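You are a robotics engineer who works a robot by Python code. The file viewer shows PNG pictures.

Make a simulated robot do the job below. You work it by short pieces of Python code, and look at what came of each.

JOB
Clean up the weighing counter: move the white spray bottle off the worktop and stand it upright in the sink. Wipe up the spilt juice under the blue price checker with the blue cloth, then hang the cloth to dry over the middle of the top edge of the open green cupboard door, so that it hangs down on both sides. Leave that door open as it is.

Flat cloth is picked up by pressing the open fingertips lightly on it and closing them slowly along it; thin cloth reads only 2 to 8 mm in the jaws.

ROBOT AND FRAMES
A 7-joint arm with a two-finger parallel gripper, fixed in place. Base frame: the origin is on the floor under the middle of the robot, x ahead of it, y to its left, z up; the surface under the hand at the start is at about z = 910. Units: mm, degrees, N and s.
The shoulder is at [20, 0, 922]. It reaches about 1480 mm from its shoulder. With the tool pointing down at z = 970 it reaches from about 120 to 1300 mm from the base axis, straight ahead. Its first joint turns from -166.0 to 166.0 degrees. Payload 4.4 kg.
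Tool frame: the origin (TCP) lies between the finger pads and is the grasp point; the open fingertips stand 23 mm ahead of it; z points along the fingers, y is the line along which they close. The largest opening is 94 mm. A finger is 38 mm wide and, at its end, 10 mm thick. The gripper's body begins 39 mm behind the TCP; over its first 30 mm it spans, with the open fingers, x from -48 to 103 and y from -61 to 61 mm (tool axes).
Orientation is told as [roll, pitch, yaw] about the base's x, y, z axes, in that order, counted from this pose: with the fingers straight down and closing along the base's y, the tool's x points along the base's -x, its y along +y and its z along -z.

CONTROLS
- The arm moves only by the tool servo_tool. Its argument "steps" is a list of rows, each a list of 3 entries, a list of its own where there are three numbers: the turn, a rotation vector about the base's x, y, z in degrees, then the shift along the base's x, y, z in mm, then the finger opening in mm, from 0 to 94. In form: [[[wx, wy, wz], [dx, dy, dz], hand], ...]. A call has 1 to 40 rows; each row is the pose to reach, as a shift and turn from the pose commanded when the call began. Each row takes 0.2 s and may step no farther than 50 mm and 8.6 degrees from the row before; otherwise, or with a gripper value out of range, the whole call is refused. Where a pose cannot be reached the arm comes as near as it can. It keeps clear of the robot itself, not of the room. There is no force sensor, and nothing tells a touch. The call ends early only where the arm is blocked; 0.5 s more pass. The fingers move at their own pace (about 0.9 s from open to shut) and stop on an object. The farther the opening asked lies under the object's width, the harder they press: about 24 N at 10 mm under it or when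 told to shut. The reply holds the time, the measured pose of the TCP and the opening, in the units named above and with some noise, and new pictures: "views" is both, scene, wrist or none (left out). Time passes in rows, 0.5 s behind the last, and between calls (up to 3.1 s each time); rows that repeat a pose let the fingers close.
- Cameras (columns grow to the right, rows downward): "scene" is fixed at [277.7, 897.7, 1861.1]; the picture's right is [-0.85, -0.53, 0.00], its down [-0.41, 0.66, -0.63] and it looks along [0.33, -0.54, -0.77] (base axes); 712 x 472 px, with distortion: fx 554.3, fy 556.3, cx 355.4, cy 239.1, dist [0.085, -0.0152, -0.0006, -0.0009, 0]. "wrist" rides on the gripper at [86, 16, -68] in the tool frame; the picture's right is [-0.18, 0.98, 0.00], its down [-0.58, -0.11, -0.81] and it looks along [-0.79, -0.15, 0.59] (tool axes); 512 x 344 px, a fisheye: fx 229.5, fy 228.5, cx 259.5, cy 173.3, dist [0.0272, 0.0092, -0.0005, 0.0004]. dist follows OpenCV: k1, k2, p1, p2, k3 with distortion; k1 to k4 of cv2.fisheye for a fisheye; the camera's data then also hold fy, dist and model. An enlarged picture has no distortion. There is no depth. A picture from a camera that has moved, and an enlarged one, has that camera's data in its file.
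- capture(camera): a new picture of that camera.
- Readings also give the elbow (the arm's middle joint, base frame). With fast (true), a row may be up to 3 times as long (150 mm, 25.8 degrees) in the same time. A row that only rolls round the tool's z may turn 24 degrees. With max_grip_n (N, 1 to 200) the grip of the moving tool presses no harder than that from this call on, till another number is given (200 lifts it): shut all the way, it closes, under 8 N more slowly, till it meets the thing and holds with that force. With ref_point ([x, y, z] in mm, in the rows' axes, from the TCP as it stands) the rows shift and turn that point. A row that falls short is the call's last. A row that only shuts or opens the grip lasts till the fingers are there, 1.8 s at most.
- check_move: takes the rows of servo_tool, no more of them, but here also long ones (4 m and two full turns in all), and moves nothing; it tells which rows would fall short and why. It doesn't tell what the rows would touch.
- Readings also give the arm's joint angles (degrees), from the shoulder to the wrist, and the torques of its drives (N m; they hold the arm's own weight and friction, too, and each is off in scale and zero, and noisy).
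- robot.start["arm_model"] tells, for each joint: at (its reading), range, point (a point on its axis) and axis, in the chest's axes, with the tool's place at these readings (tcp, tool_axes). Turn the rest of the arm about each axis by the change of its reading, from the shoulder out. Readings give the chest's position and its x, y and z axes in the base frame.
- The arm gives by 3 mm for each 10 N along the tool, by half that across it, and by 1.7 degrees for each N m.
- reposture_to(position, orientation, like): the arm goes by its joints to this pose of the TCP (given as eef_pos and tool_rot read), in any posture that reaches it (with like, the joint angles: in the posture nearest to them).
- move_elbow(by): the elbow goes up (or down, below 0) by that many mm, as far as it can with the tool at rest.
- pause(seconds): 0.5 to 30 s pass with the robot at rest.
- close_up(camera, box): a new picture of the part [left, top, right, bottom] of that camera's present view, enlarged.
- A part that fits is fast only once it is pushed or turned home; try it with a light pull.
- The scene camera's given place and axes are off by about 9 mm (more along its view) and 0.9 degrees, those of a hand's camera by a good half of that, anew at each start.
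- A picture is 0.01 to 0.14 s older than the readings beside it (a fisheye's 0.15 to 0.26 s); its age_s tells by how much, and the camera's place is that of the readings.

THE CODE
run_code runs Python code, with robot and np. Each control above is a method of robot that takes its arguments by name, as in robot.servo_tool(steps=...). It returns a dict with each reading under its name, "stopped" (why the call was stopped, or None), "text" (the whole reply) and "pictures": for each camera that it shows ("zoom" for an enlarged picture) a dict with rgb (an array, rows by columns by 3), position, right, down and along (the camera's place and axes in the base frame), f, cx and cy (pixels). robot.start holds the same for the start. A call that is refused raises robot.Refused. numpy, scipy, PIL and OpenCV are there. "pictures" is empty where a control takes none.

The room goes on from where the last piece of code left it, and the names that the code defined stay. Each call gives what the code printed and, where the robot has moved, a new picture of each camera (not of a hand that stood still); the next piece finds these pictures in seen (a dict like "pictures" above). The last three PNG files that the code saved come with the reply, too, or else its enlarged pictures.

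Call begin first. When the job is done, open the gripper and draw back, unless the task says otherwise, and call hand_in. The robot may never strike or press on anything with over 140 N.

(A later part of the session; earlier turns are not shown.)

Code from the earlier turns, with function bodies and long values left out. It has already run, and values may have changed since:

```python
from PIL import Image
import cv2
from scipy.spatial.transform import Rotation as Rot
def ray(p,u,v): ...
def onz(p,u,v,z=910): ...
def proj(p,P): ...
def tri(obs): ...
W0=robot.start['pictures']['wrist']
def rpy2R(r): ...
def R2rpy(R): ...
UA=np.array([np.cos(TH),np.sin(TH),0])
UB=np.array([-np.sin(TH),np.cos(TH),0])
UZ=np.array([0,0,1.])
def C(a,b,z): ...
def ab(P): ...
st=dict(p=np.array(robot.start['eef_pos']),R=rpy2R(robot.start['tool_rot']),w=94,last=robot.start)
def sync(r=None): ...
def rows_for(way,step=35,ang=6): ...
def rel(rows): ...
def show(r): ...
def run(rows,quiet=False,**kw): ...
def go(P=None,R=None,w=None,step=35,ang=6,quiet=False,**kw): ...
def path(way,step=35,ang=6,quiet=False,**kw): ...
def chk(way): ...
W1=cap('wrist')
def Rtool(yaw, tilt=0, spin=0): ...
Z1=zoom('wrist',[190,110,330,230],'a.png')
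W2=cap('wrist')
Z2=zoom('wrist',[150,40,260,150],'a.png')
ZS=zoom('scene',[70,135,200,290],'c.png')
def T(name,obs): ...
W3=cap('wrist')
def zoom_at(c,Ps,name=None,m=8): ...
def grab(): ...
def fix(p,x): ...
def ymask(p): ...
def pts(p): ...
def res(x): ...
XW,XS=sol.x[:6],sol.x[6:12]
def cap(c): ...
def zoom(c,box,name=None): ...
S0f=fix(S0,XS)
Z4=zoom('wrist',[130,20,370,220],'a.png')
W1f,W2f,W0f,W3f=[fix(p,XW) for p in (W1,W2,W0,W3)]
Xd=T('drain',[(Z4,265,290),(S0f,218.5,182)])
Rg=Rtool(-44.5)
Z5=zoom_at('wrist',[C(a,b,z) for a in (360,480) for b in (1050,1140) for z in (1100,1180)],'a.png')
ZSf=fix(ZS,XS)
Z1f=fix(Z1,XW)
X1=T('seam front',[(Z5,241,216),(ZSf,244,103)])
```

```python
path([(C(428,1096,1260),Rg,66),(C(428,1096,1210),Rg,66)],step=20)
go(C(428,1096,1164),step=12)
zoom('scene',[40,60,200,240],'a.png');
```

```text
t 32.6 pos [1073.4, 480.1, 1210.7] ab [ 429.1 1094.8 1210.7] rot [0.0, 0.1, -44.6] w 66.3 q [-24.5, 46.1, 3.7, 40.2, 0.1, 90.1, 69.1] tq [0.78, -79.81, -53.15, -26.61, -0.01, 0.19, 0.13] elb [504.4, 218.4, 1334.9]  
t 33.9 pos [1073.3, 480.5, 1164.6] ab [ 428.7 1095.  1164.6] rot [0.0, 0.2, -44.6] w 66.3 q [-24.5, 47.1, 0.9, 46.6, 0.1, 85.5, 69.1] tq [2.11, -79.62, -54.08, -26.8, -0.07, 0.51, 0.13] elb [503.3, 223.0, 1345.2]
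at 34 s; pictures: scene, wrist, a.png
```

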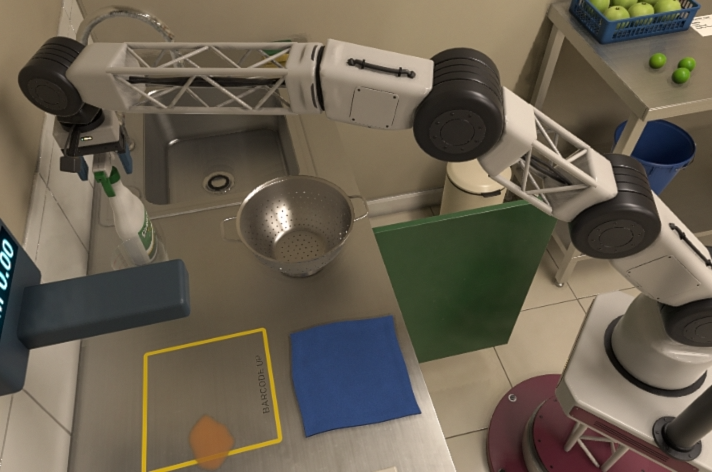

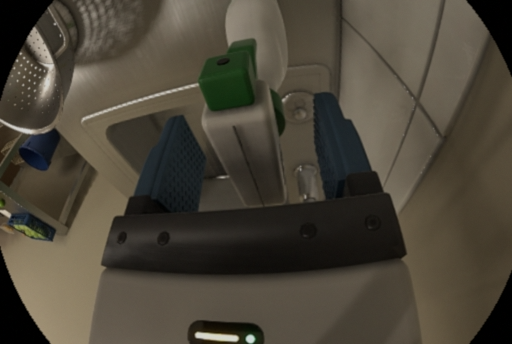

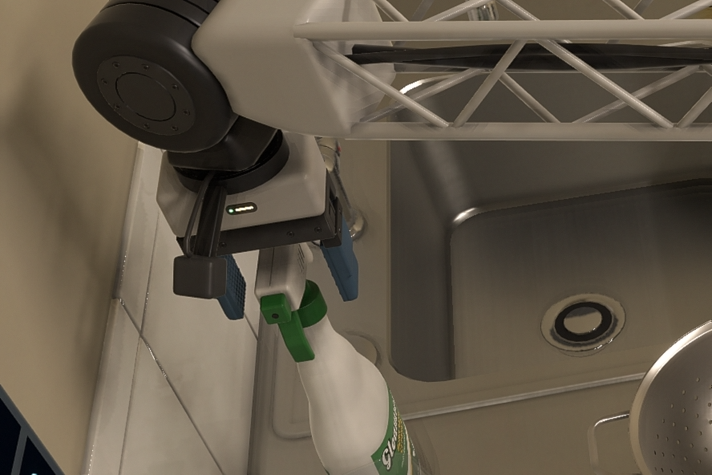

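```python
go(w=36)
path([(None,None,30),(None,None,26),(None,None,22),(None,None,18)])
go(w=0);robot.pause(seconds=0.5)
go(C(428,1096,1184),step=7)
zoom('scene',[60,100,220,300],'a.png');
```

```text
t 34.6 pos [1073.3, 480.4, 1164.9] ab [ 428.8 1094.9 1164.9] rot [0.0, 0.2, -44.6] w 36.7 q [-24.5, 47.1, 1.0, 46.6, 0.1, 85.5, 69.1] tq [1.43, -79.91, -52.14, -27.3, -0.03, 0.25, 0.31] elb [503.3, 223.0, 1345.2]  
t 36.4 pos [1073.4, 480.8, 1165.0] ab [ 428.6 1095.3 1165. ] rot [0.1, 0.2, -44.7] w 24.1 q [-24.5, 47.0, 1.0, 46.6, 0.3, 85.3, 69.2] tq [2.19, -79.79, -53.1, -26.8, -0.16, 0.72, 0.28] elb [504.3, 219.4, 1342.7]  
t 36.8 pos [1074.4, 480.4, 1164.2] ab [ 429.6 1095.7 1164.2] rot [0.2, 0.3, -44.6] w 24.1 q [-24.5, 47.1, 1.0, 46.5, 0.4, 85.4, 69.1] tq [2.06, -78.48, -52.25, -26.43, -0.25, 0.37, 0.35] elb [504.0, 220.8, 1343.8]  
t 38.4 pos [1071.7, 481.0, 1184.7] ab [ 427.3 1094.2 1184.7] rot [0.1, 0.3, -44.8] w 23.8 q [-24.5, 47.2, 0.3, 45.4, 0.3, 87.0, 69.2] tq [2.03, -88.94, -61.77, -32.32, 0.0, 0.19, 0.2] elb [500.1, 222.9, 1343.9]
at 38 s; pictures: scene, wrist, a.png
```

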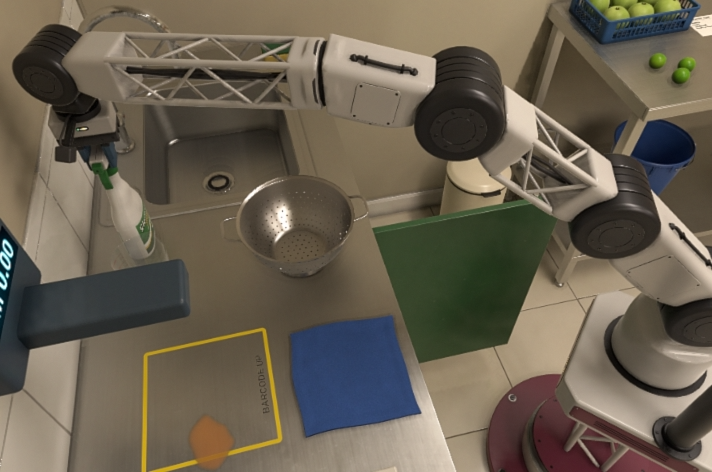

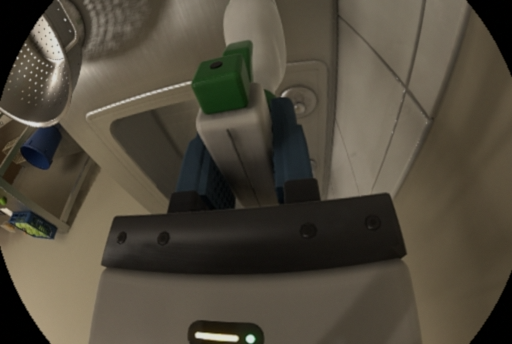

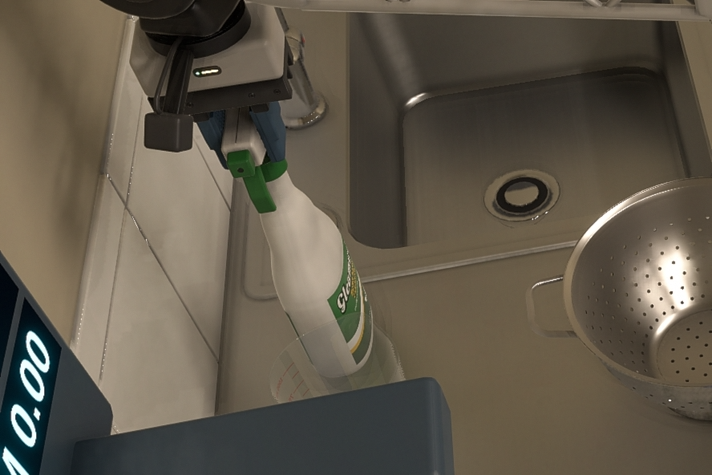

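```python
path([(C(435,1090,1220),None,None),(C(580,990,1220),None,None),(C(660,835,1220),None,None)],step=18)
robot.pause(seconds=0.5)
go(C(660,835,1020),step=18)
zoom('scene',[140,20,380,260],'a.png');
```

```text
t 43.4 pos [1053.9, 132.6, 1220.7] ab [ 658.8  833.3 1220.7] rot [0.2, 0.3, -44.8] w 23.8 q [-7.3, 31.4, 5.7, 62.1, 0.4, 80.7, 51.9] tq [0.6, -74.18, -56.33, -32.01, 0.06, 0.35, 0.09] elb [437.6, 51.8, 1451.7]  
t 46.7 pos [1052.7, 130.8, 1018.4] ab [ 659.2  831.1 1018.4] rot [0.1, 0.3, -44.8] w 23.8 q [-7.2, 32.3, 13.0, 69.4, 0.4, 65.4, 51.7] tq [1.24, -77.49, -56.87, -29.17, 0.02, 0.35, 0.12] elb [474.2, 55.9, 1409.6]
at 47 s; pictures: scene, wrist, a.png
```

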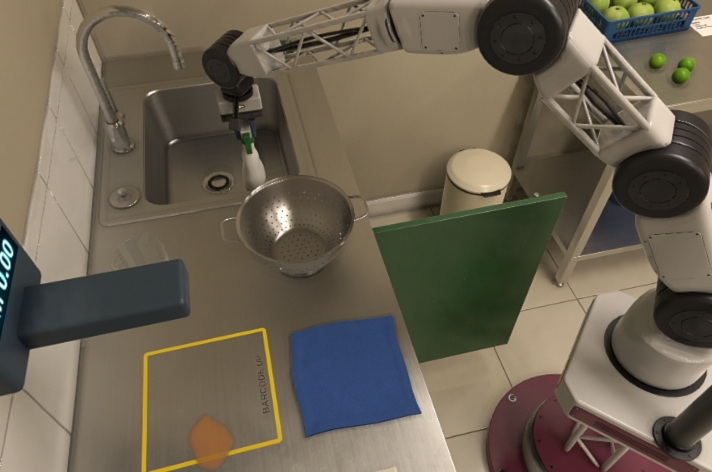

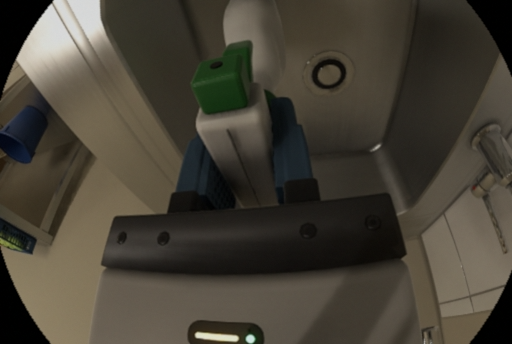

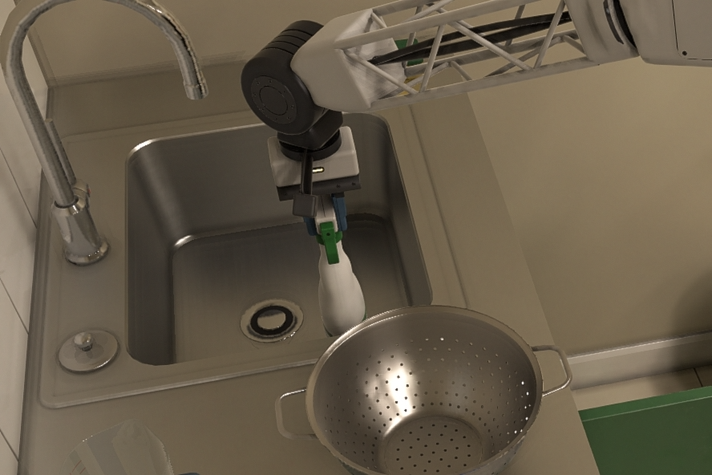

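```python
def tq(n=2):
    L=[];Z=[]
    for i in range(n):
        r=robot.pause(seconds=0.5);L.append(r['joint torques']);Z.append(r['eef_pos'])
    st['last']=r
    return np.mean(L,0),np.mean(Z,0)
Wd=cap('wrist');T('drain',[(Wd,328,73),(Z4,265,290),(S0f,218.5,182)])
t0,_=tq(3);print(t0)
for z in np.arange(1008,975,-3):
    go(C(660,835,z),step=5,quiet=True);t,p=tq()
    print(z,ab(p),t[1:4])
    if t[1]-t0[1]>7.5: break
```

```text
drain [779.5 934.2 739.5] [2.9, 2.0, 2.3]
[  1.3 -78.4 -57.7 -30.   -0.    0.4   0.3]
1008 [ 660.1  833.6 1006.9] [-78.7 -56.6 -30.5]
1005 [ 660.6  834.2 1005. ] [-78.8 -57.4 -30.4]
1002 [ 660.4  834.  1000.3] [-77.8 -57.1 -30.1]
999 [659.8 834.3 998. ] [-78.7 -56.7 -30.2]
996 [660.7 834.9 995.5] [-78.5 -57.1 -29.6]
993 [660.3 835.2 994.2] [-73.8 -52.6 -26.9]
990 [659.3 833.8 994.8] [-67.  -48.2 -24.1]
at 59 s; pictures: scene, wrist
```

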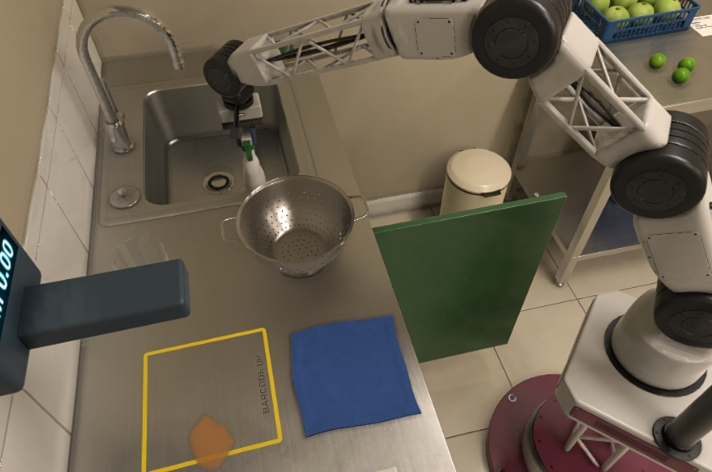

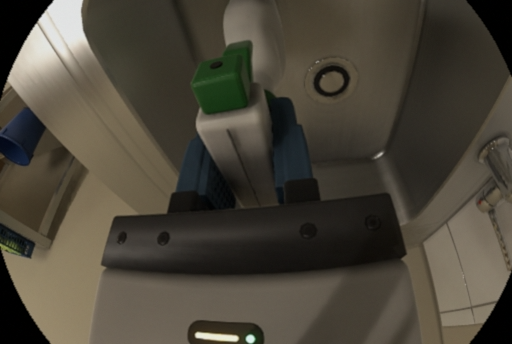

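```python
go(C(660,835,992),quiet=True)
path([(None,None,w) for w in (14,20,25,30,40,55,70)])
robot.pause(seconds=0.5)
go(C(660,835,1060),step=14)
go(C(620,800,1220))
zoom('scene',[140,60,340,240],'a.png');
```

```text
t 62.5 pos [1056.1, 133.5, 993.7] ab [659.7 835.4 993.7] rot [0.0, 0.2, -44.6] w 69.7 q [-7.3, 33.0, 13.8, 69.6, 0.2, 63.8, 51.8] tq [1.93, -71.12, -50.2, -25.44, -0.03, 0.34, 0.14] elb [482.6, 59.5, 1405.2]  
t 64.5 pos [1055.8, 130.8, 1060.3] ab [ 661.4  833.3 1060.3] rot [0.0, 0.2, -44.6] w 69.7 q [-7.2, 31.8, 11.9, 67.9, 0.2, 68.6, 51.8] tq [1.03, -70.65, -50.08, -27.25, 0.0, 0.35, 0.12] elb [462.3, 54.6, 1418.2]  
t 65.9 pos [1001.6, 137.4, 1221.3] ab [ 618.1  800.  1221.3] rot [0.0, 0.2, -44.6] w 69.7 q [-7.9, 24.9, 8.8, 68.5, 0.2, 77.8, 52.6] tq [-0.5, -63.95, -48.66, -28.54, 0.07, 0.32, 0.33] elb [388.2, 51.7, 1481.3]
at 66 s; pictures: scene, wrist, a.png
```

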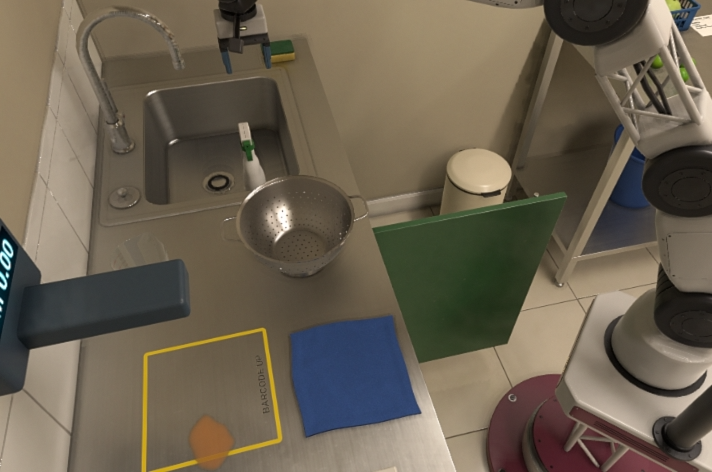

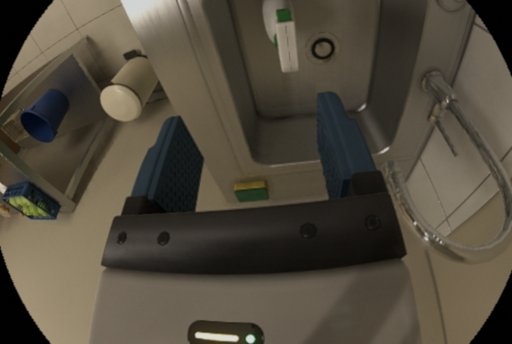

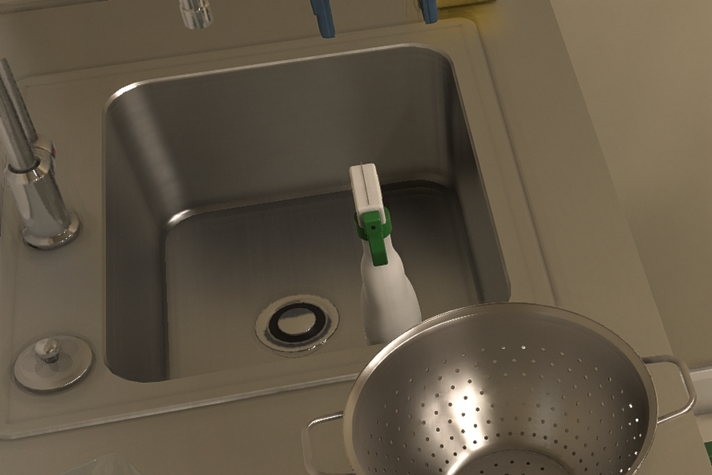

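```python
path([(C(500,650,1250),None,94),(C(330,400,1200),Rtool(-44.5,-10),None)])
robot.pause(seconds=0.5)
W6=cap('wrist')
Z6=zoom('wrist',[100,0,420,200],'a.png')
ZS6=zoom('scene',[350,160,590,320],'b.png')
```

```text
t 69.3 pos [510.7, 53.0, 1200.6] ab [ 327.1  395.8 1200.6] rot [0.1, 10.1, -44.8] w 94.2 q [-3.5, -19.4, 17.1, 116.0, 7.9, 73.1, 45.5] tq [1.74, -19.37, -30.42, -25.17, -0.03, 0.27, 0.16] elb [-57.2, -4.5, 1581.4]
at 70 s; pictures: scene, wrist, a.png, b.png
```

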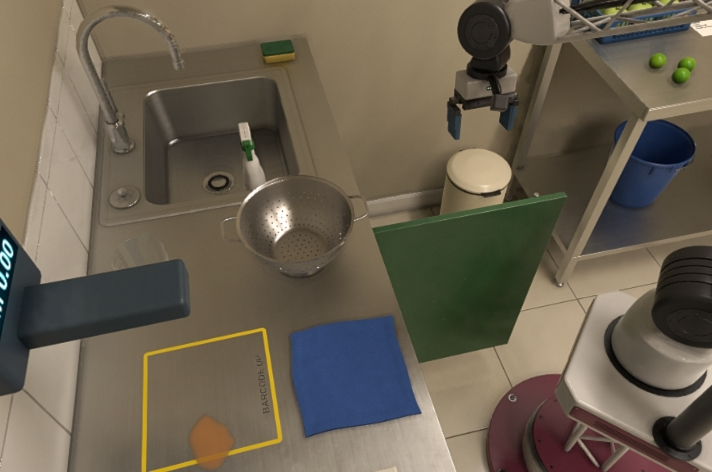

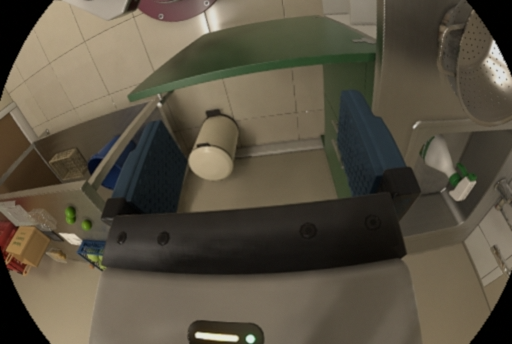

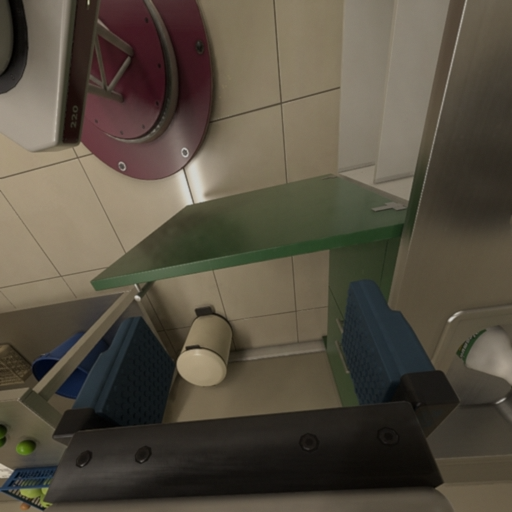

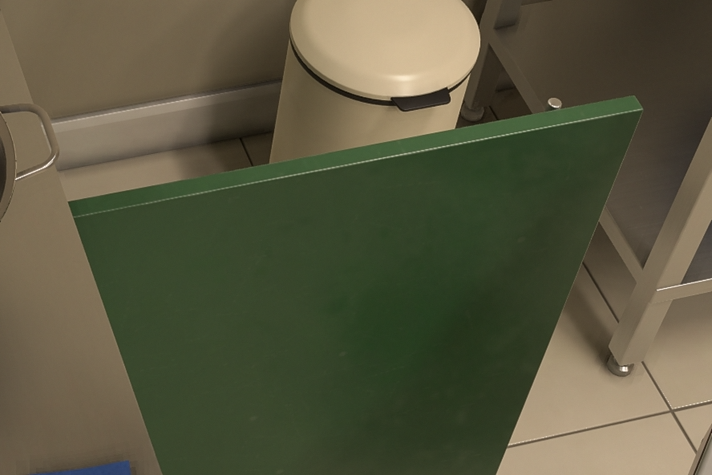

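```python
D1=T('door tip near',[(Z6,92,283),(ZS6,642,109)])
D2=T('door tip far',[(Z6,95,290),(ZS6,634,96)])
zt=(D1[2]+D2[2])/2
for uv in [(402,225),(401,236),(250,252),(250,262)]: print(ab(onz(Z6,*uv,zt)))
for uv in [(75,216),(70,202),(350,163),(350,149)]: print(ab(onz(ZS6,*uv,zt)))
T('hinge bottom',[(Z6,333,175),(S0f,420,362)])
T('tip bottom',[(Z6,187,205),(S0f,507,343)])
path([(C(150,500,1200),Rtool(10,-10),None),(C(25,690,1130),Rtool(45.5,-15),None)])
robot.pause(seconds=0.5)
W7=cap('wrist')
def ortho(p,a0,a1,b0,b1,z=910,s=2):
    A,B=np.meshgrid(np.arange(a0,a1,1/s),np.arange(b1,b0,-1/s))
    P=A[...,None]*UA+B[...,None]*UB+z*UZ;d=P-p['position'];x,y,zz=d@p['right'],d@p['down'],d@p['along']
    f=p['f'];fy=p.get('fy',f);m=p.get('model')
    if m=='fisheye':
        r=np.hypot(x,y);t=np.arctan2(r,zz);k=p['dist'];td=t*(1+k[0]*t**2+k[1]*t**4+k[2]*t**6+k[3]*t**8);x,y=td*x/r,td*y/r
    else:
        x=x/zz;y=y/zz
        if m=='radial':
            k1,k2,p1,p2,k3=p['dist'];r2=x*x+y*y;sc=1+k1*r2+k2*r2*r2;x,y=x*sc+2*p1*x*y+p2*(r2+2*x*x),y*sc+p1*(r2+2*y*y)+2*p2*x*y
    im=cv2.remap(p['rgb'],(p['cx']+f*x).astype('f4'),(p['cy']+fy*y).astype('f4'),cv2.INTER_CUBIC)
    for a in range(int(np.ceil(a0/50))*50,a1,50):
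        cv2.putText(im,str(a),(int((a-a0)*s)+2,12),0,0.4,(255,255,255))
        for b in range(int(np.ceil(b0/50))*50,b1,50): cv2.drawMarker(im,(int((a-a0)*s),int((b1-b)*s)),(255,255,255),0,6)
    for b in range(int(np.ceil(b0/50))*50,b1,50): cv2.putText(im,str(b),(2,int((b1-b)*s)-2),0,0.4,(255,255,255))
    return im
Image.fromarray(np.hstack([ortho(W7,-250,250,580,1220,s=1.4),ortho(S0f,-250,250,580,1220,s=1.4)])).save('a.png')
```

```text
door tip near [370.   98.5 882.8] [0.6, 0.6]
door tip far [379.5 102.6 890.4] [0.1, 0.1]
[371.  589.9 886.6]
[385.2 591.5 886.6]
[368.  373.6 886.6]
[382.2 370.8 886.6]
[367.5 586.8 886.6]
[382.5 586.8 886.6]
[368.5 357.4 886.6]
[382.9 351.8 886.6]
hinge bottom [283.7 527.  480.3] [73.1, 73.1]
tip bottom [361.2 102.1 182.2] [1.6, 1.6]
t 73.6 pos [500.1, 474.3, 1129.0] ab [  24.3  688.8 1129. ] rot [-0.2, 15.0, 45.5] w 94.2 q [-44.6, 0.9, 16.9, 102.1, -0.3, 75.2, -0.7] tq [2.99, -39.54, -38.07, -23.82, -0.14, 0.61, 0.25] elb [128.0, 107.5, 1565.7]
at 74 s; pictures: scene, wrist, a.png
```

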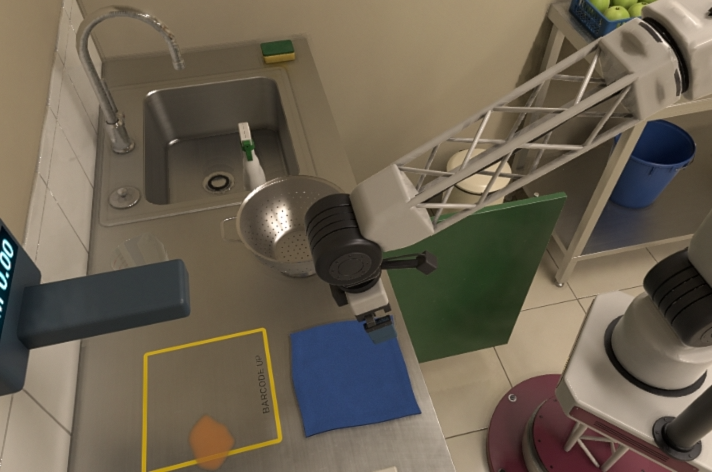

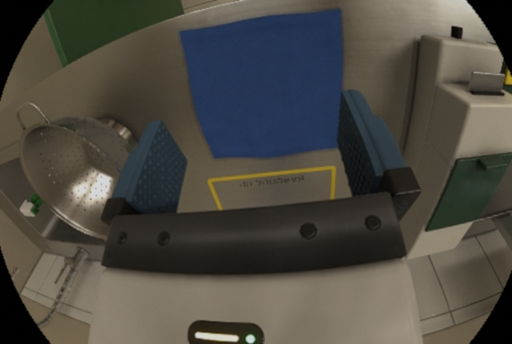

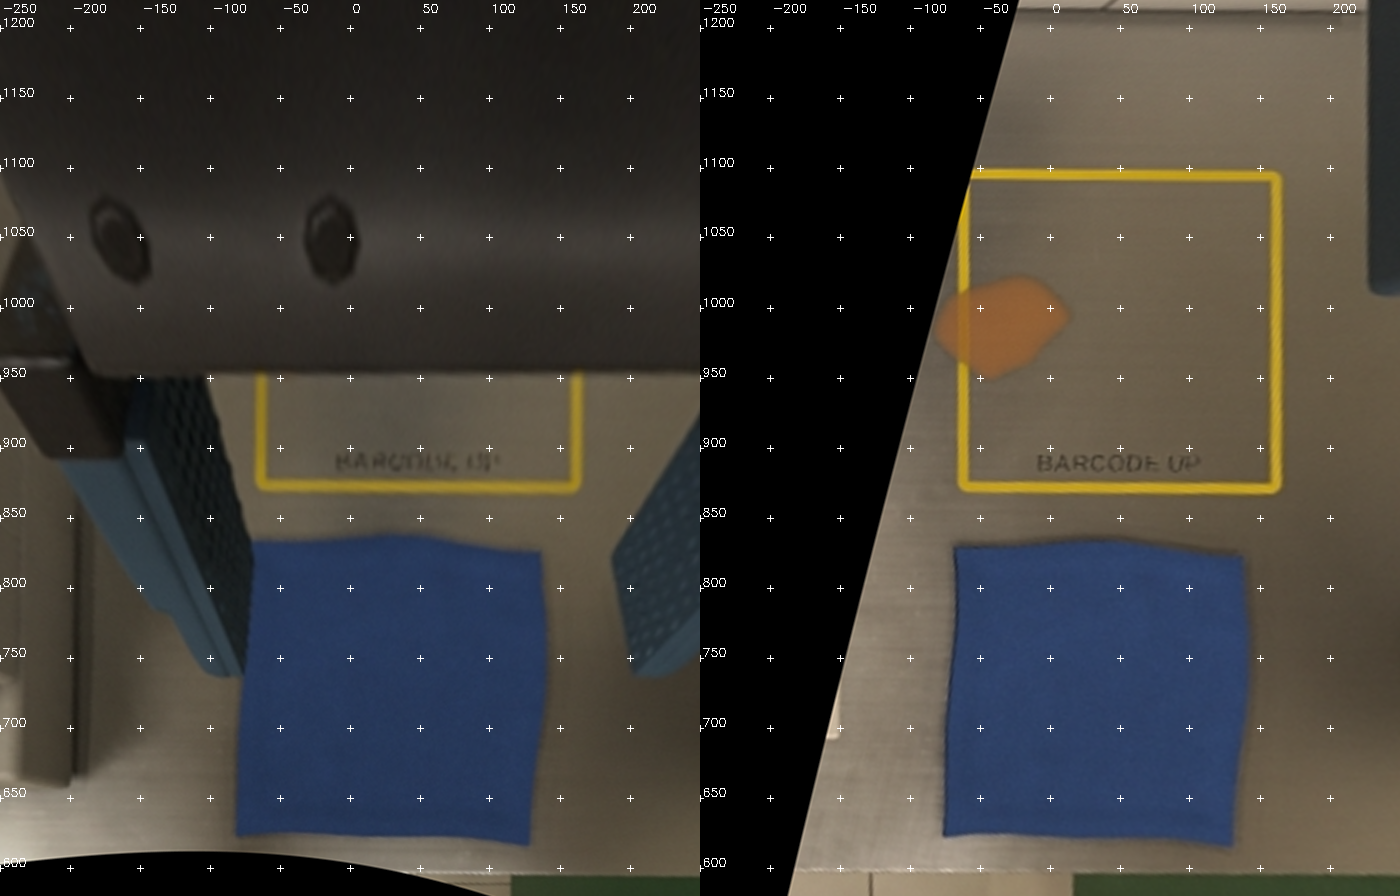

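```python
Rc=Rtool(134)
chk([(C(30,700,1130),Rc,None),(C(30,789,1050),Rc,None),(C(30,789,935),Rc,None)])
path([(C(25,700,1130),Rtool(45.5),None),(C(25,720,1130),Rc,60),(C(32,789,1060),Rc,60)])
go(C(32,789,960),step=20)
zoom('scene',[230,230,450,460],'a.png');
```

```text
every row is in reach
t 78.8 pos [576.7, 540.1, 1063.1] ab [  32.8  789.4 1063.1] rot [-0.1, 0.2, 133.6] w 60.2 q [-44.2, 5.9, 20.1, 97.3, -0.2, 56.6, -89.4] tq [1.77, -45.28, -40.38, -23.04, -0.15, 0.27, 0.27] elb [182.7, 157.7, 1541.3]  
t 80.3 pos [576.6, 541.2, 958.7] ab [ 31.9 790.2 958.7] rot [-0.1, 0.2, 133.6] w 60.2 q [-44.2, 8.9, 24.0, 98.7, -0.3, 48.3, -89.4] tq [1.72, -46.95, -43.47, -22.59, -0.19, 0.25, 0.27] elb [216.9, 195.2, 1513.8]
at 80 s; pictures: scene, wrist, a.png
```

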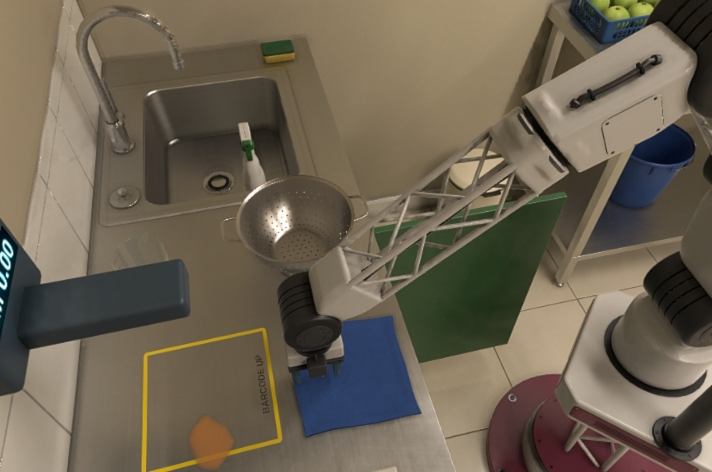

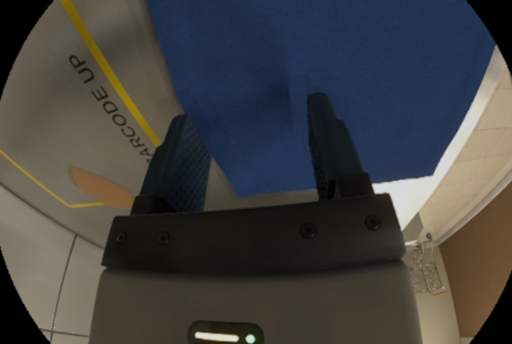

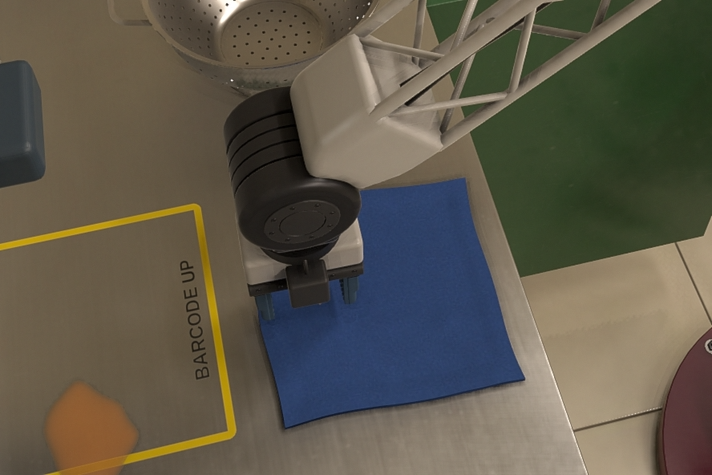

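```python
go(C(32,786,945),step=8,quiet=True)
t0,p=tq(3);print(t0,ab(p))
for z in np.arange(941,927,-1.5):
    go(C(32,786,z),step=5,quiet=True);t,p=tq()
    print(z,ab(p),t[1:4]-t0[1:4])
    if (t[1]-t0[1]+t[2]-t0[2]+t[3]-t0[3])>9: break
zoom('wrist',[130,40,390,220],'a.png');
```

```text
[  1.9 -47.8 -41.8 -21.6  -0.    0.3   0.1] [ 32.9 786.5 944. ]
941.0 [ 32.1 785.3 940. ] [ 0.8 -0.1  0.5]
939.5 [ 32.4 784.8 938.9] [-0.6  0.1  0.6]
938.0 [ 32.  785.3 938.4] [ 0.7 -0.   1.4]
936.5 [ 31.4 785.6 937.5] [1.5 1.8 2.2]
935.0 [ 32.1 785.4 936.8] [3.9 4.4 2. ]
at 90 s; pictures: scene, wrist, a.png
```

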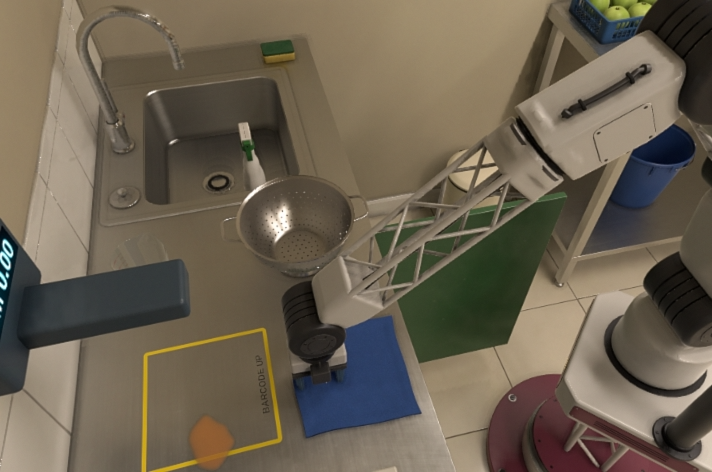

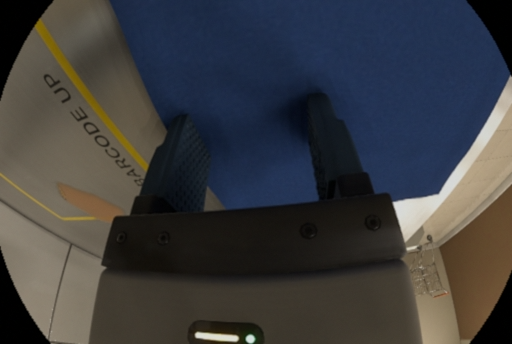

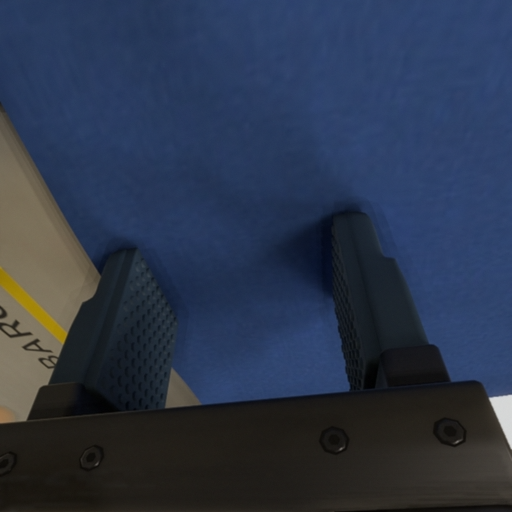

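```python
path([(None,None,w) for w in np.arange(56,-1,-4)])
robot.pause(seconds=1)
print(tq())
zoom('wrist',[130,40,390,220],'a.png');zoom('scene',[260,290,440,450],'b.png');
```

```text
t 114.0 pos [573.2, 537.8, 937.0] ab [ 31.9 785.3 937. ] rot [0.1, 0.1, 133.7] w 8.0 q [-44.3, 9.3, 25.0, 99.2, -0.1, 46.6, -89.5] tq [1.13, -43.52, -39.38, -18.77, 0.04, 0.32, 0.16] elb [222.5, 196.1, 1507.8]  
(array([  1. , -44.4, -38.5, -18.8,  -0.1,   0.3,   0.4]), array([573.2, 537.8, 937. ]))
at 116 s; pictures: scene, wrist, a.png, b.png
```

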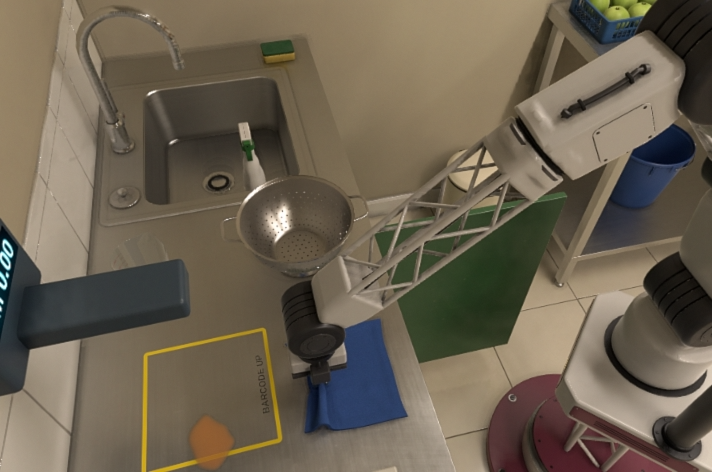

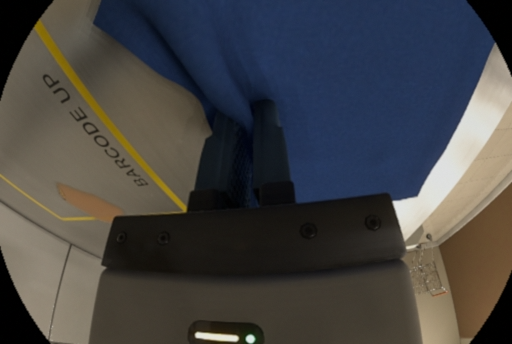

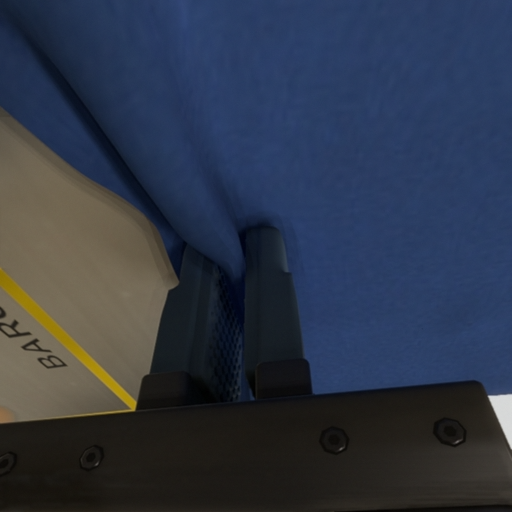

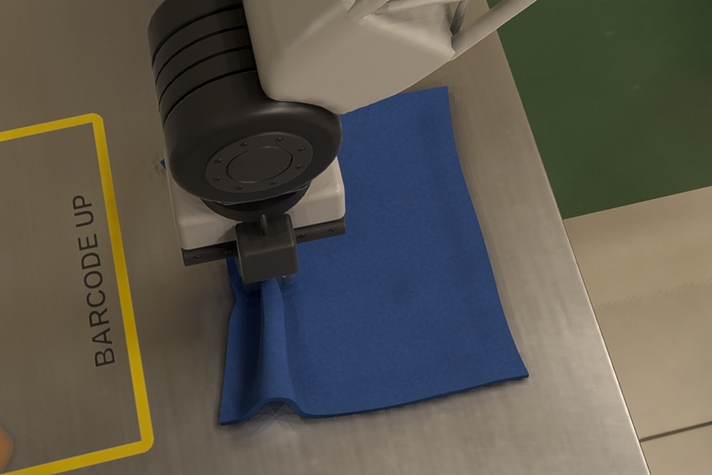

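```python
for uv in [(178,261),(183,315),(25,288),(20,335)]: print(ab(onz(S0f,*uv,1245)))
def Rlean(phi,yaw=135.5): return Rot.from_rotvec(UA*phi,degrees=True).as_matrix()@Rtool(yaw)
def tipP(a,b,z,R): return C(a,b,z)-23*R[:,2]
Rw=Rlean(25);print(ab(Rw[:,2]*100))
go(C(32,786,952),step=6)
path([(tipP(-20,850,935,Rlean(12)),Rlean(12),None),(tipP(-36,915,932,Rw),Rw,None)],step=12,ang=3)
zoom('scene',[130,250,400,472],'a.png');
```

```text
[  89.9  959.1 1245. ]
[  -2.1  956.4 1245. ]
[  92.3 1154.1 1245. ]
[  18.3 1150.8 1245. ]
[ -0.   42.3 -90.6]
t 117.0 pos [572.3, 537.1, 950.8] ab [ 31.7 784.2 950.8] rot [0.1, 0.0, 133.7] w 7.7 q [-44.2, 8.7, 24.4, 99.2, -0.1, 47.8, -89.5] tq [1.74, -47.72, -41.39, -22.28, -0.09, 0.36, 0.26] elb [217.9, 194.0, 1511.4]  
t 119.9 pos [608.6, 670.2, 952.4] ab [-35.7 904.6 952.4] rot [-24.8, 0.1, 135.3] w 6.7 q [-49.1, 11.8, 26.5, 93.0, -4.1, 24.1, -82.8] tq [1.73, -52.12, -44.38, -22.14, -0.25, -0.09, 0.22] elb [228.1, 239.0, 1486.3]
at 120 s; pictures: scene, wrist, a.png
```

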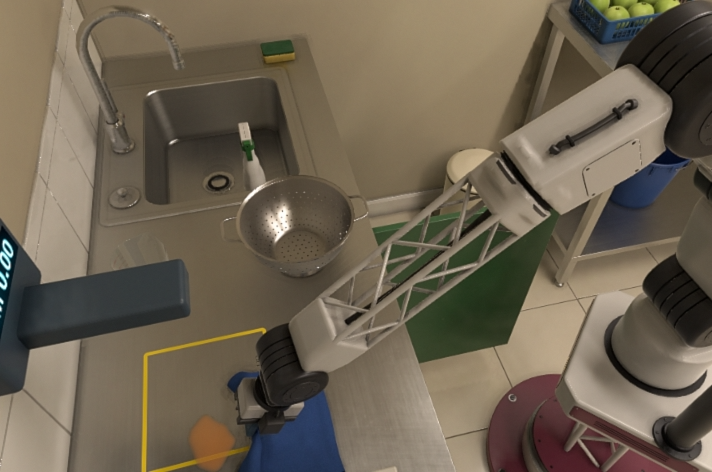

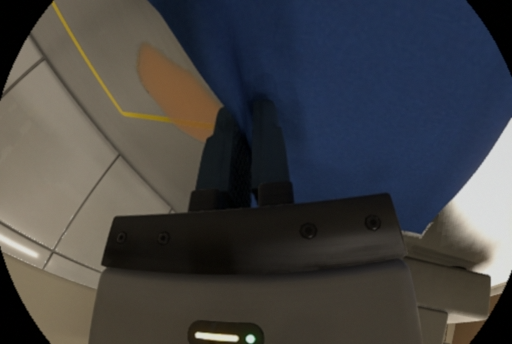

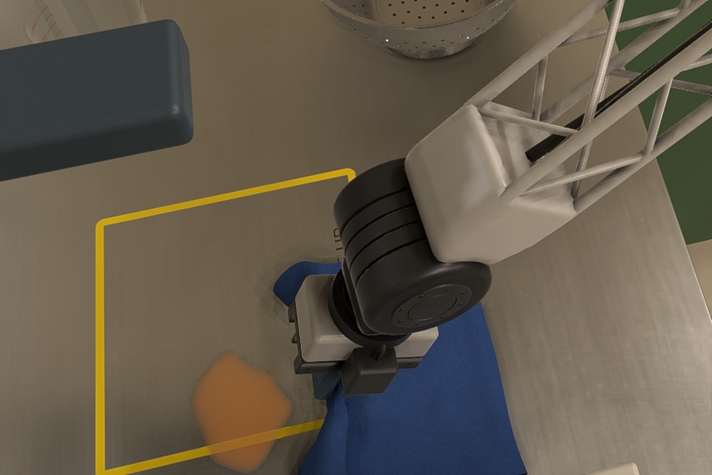

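```python
go(tipP(-36,915,925,Rw),step=5,quiet=True)
t0,p=tq(3);print(t0,ab(p))
for z in np.arange(922,910,-1.5):
    go(tipP(-36,915,z,Rw),step=5,quiet=True);t,p=tq()
    print(z,ab(p+23*Rw[:,2]),t[1:4]-t0[1:4],st['last']['width'])
    if (t[1]-t0[1]+t[2]-t0[2]+t[3]-t0[3])>7: break
zw=z
```

```text
[  1.1 -51.9 -44.4 -22.   -0.1  -0.1   0.2] [-36.8 905.3 946.2]
922.0 [-36.5 915.3 922.1] [0.9 0.9 1.1] 6.7
920.5 [-37.7 914.4 920.9] [1.6 2.6 2.3] 6.7
919.0 [-37.8 914.6 920.5] [3.2 3.5 3.1] 6.7
at 127 s; pictures: scene, wrist
```

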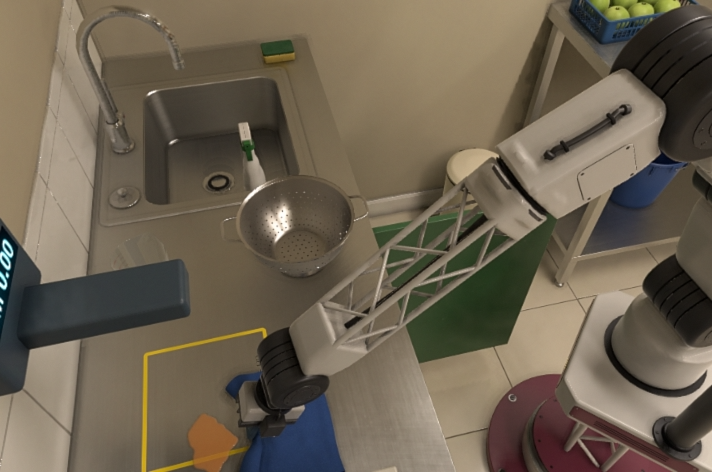

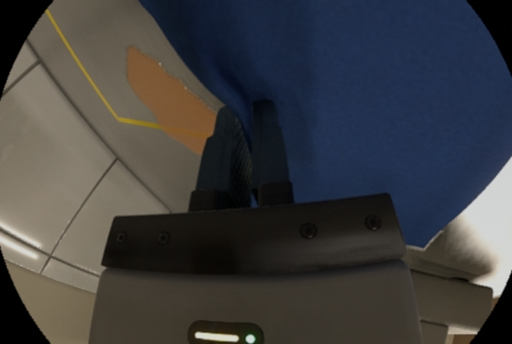

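```python
go(tipP(-36,1000,919.5,Rw),step=6)
zoom('scene',[100,250,370,472],'a.png');
```

```text
t 130.0 pos [667.7, 729.7, 941.8] ab [-35.2 988.5 941.8] rot [-24.7, 0.0, 135.2] w 7.0 q [-48.7, 19.4, 24.5, 84.4, -3.2, 27.1, -84.0] tq [2.47, -55.88, -44.93, -21.87, -0.28, -0.19, 0.2] elb [277.1, 285.5, 1450.9]
at 130 s; pictures: scene, wrist, a.png
```

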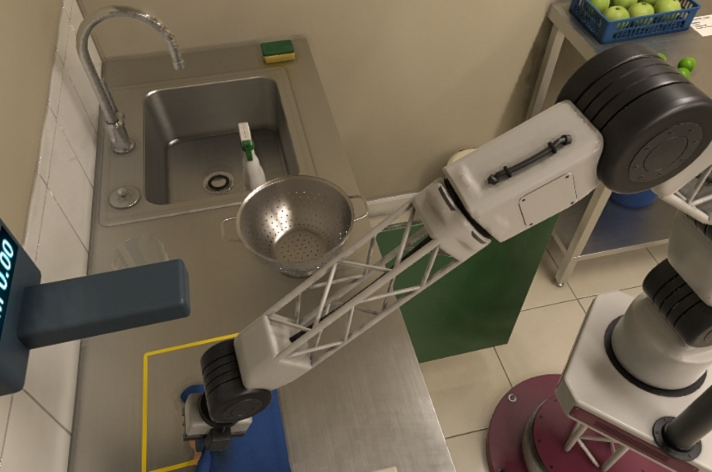

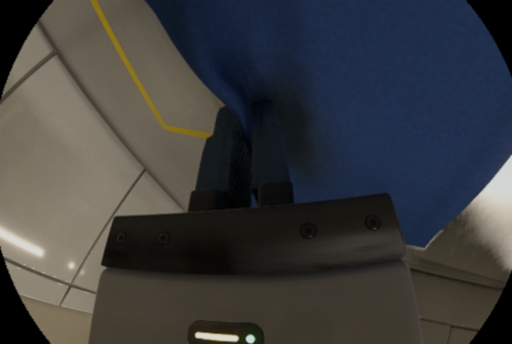

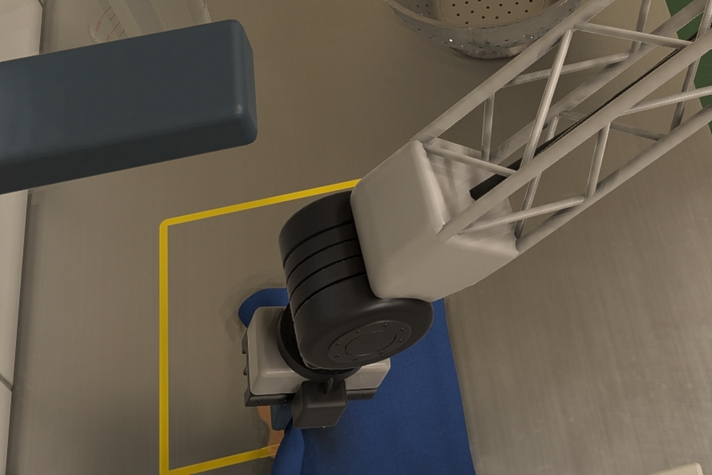

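```python
Zf=zoom('scene',[100,250,370,472])
for z in (1160,1180,1200,1220,1240):
    print(z,[ab(onz(Zf,*uv,z))[:2] for uv in [(415,140),(440,238),(355,185),(378,290)]])
print(ab(st['p']-177*Rw[:,2]),ab(st['last']['elbow']))
```

```text
1160 [array([ 28.2, 857.4]), array([-49.9, 852. ]), array([  2.7, 901.3]), array([-76.3, 895.4])]
1180 [array([ 15.1, 856.7]), array([-60.8, 851.5]), array([ -9.7, 899.4]), array([-86.5, 893.7])]
1200 [array([  1.9, 856.1]), array([-71.8, 851. ]), array([-22.1, 897.5]), array([-96.7, 891.9])]
1220 [array([-11.2, 855.4]), array([-82.7, 850.5]), array([-34.6, 895.6]), array([-106.9,  890.2])]
1240 [array([-24.4, 854.7]), array([-93.6, 849.9]), array([-47. , 893.7]), array([-117.1,  888.4])]
[ -36.   915.5 1100.8] [  -2.5  397.9 1450.9]
at 130 s; pictures: 175_zoom.png
```

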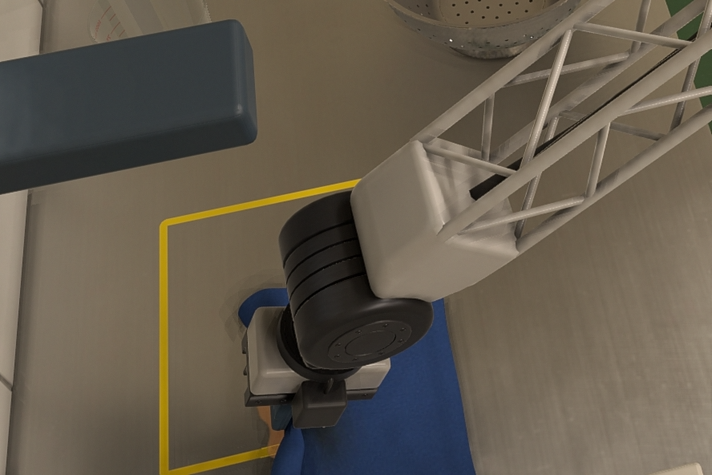

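```python
go(tipP(-36,1070,919.5,Rw),step=6)
robot.pause(seconds=2)
go(tipP(-60,1070,919.5,Rw),step=6)
go(tipP(-10,1070,919.5,Rw),step=6)
zoom('scene',[100,250,370,472],'a.png');
```

```text
t 132.7 pos [717.2, 780.2, 942.2] ab [ -35.3 1059.2  942.2] rot [-24.7, 0.0, 135.2] w 7.0 q [-48.4, 25.9, 22.1, 76.6, -2.7, 30.8, -84.8] tq [0.72, -61.35, -47.22, -22.44, -0.19, -0.26, 0.34] elb [303.1, 323.3, 1417.9]  
t 136.1 pos [700.4, 797.5, 942.6] ab [ -59.4 1059.7  942.6] rot [-24.8, 0.1, 135.2] w 6.6 q [-49.9, 25.9, 22.1, 76.5, -4.0, 30.8, -82.3] tq [-0.26, -63.15, -47.14, -23.04, -0.06, 0.16, 0.06] elb [296.4, 329.4, 1418.9]  
t 138.4 pos [735.2, 763.4, 943.0] ab [ -10.7 1059.8  943. ] rot [-24.8, 0.0, 135.2] w 6.6 q [-47.0, 25.8, 22.2, 76.7, -1.4, 30.6, -87.2] tq [1.78, -62.95, -45.44, -21.91, -0.21, 0.03, 0.24] elb [312.9, 313.8, 1418.1]
at 139 s; pictures: scene, wrist, a.png
```

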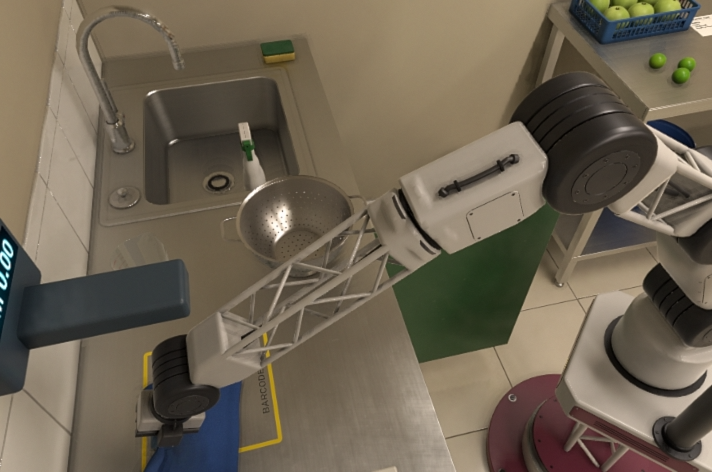

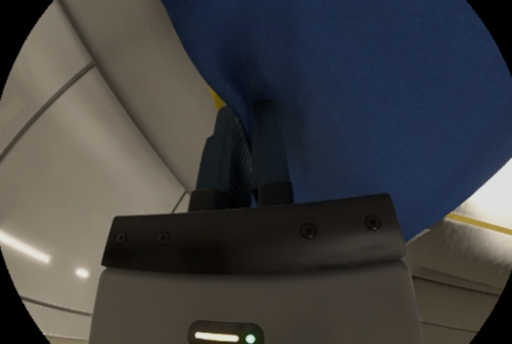

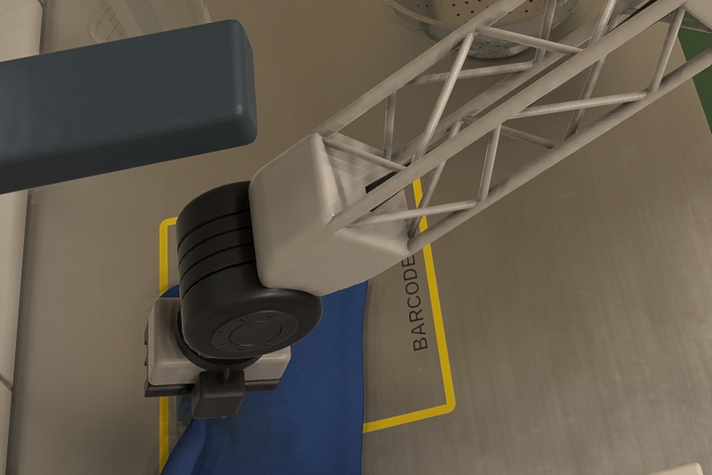

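```python
path([(tipP(-20,1045,942,Rw),None,None),(tipP(-20,950,965,Rw),None,None),(tipP(-10,900,1030,Rw),None,None),(tipP(10,860,1110,Rw),None,None),(tipP(20,760,1130,Rw),None,None)],step=14)
robot.pause(seconds=1)
zoom('scene',[100,300,330,472],'a.png');zoom('scene',[230,200,500,440],'b.png');
```

```text
t 145.1 pos [538.8, 520.4, 1152.1] ab [  19.5  748.8 1152.1] rot [-24.9, 0.0, 135.2] w 6.6 q [-45.1, -6.4, 20.4, 105.2, 0.0, 36.0, -90.1] tq [0.99, -34.38, -38.78, -26.4, -0.21, -0.21, 0.19] elb [83.7, 64.1, 1573.2]
at 147 s; pictures: scene, wrist, a.png, b.png
```

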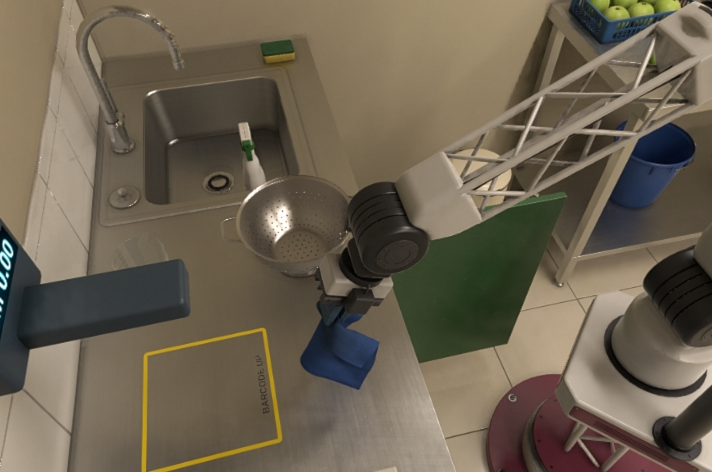

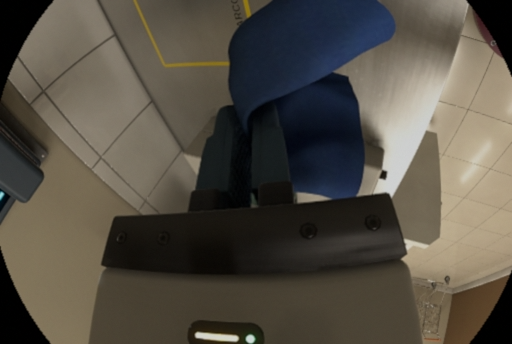

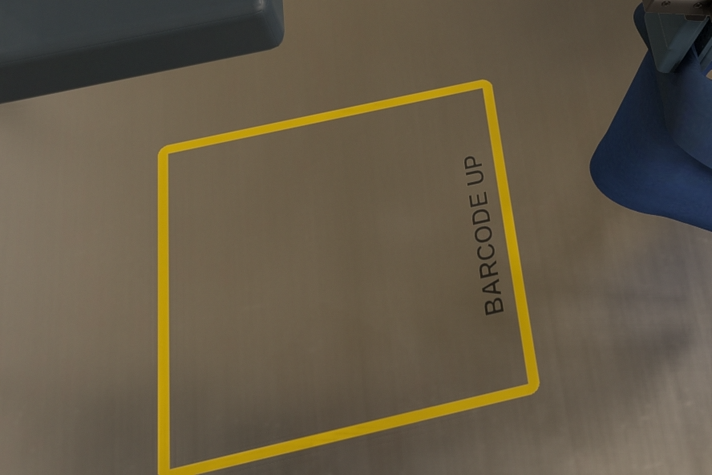

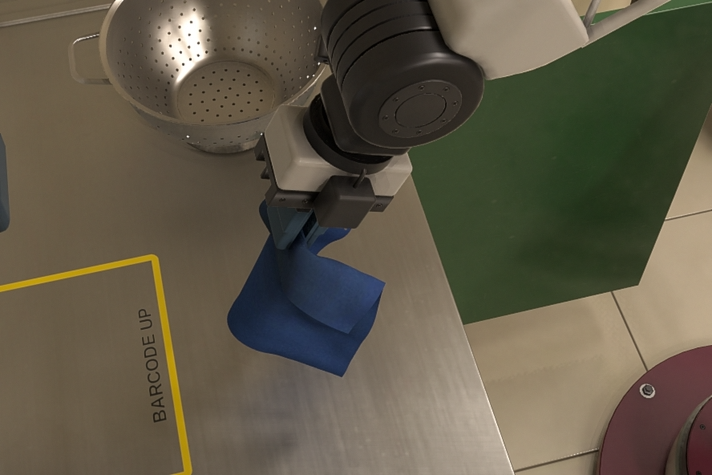

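```python
Zr=zoom('scene',[130,315,300,472])
Zw=zoom_at('wrist',[C(a,b,910) for a in (-170,60) for b in (880,1150)])
def chroma(im):
    f=cv2.GaussianBlur(im.astype('f4'),(0,0),1.5);c=(f[...,0]-f[...,2])/(f.sum(2)+1)*3
    m=np.median(c);return np.clip(128+(c-m)*600,0,255).astype('u1')
o1=ortho(Zr,-200,200,820,1200,s=1.5);o2=ortho(Zw,-200,200,820,1200,s=1.5)
Image.fromarray(np.vstack([np.hstack([o1,o2]),np.dstack([np.hstack([chroma(o1),chroma(o2)])]*3)])).save('a.png')
Image.fromarray(Zw['rgb']).save('b.png')
```

```text
at 149 s; pictures: a.png, b.png
```

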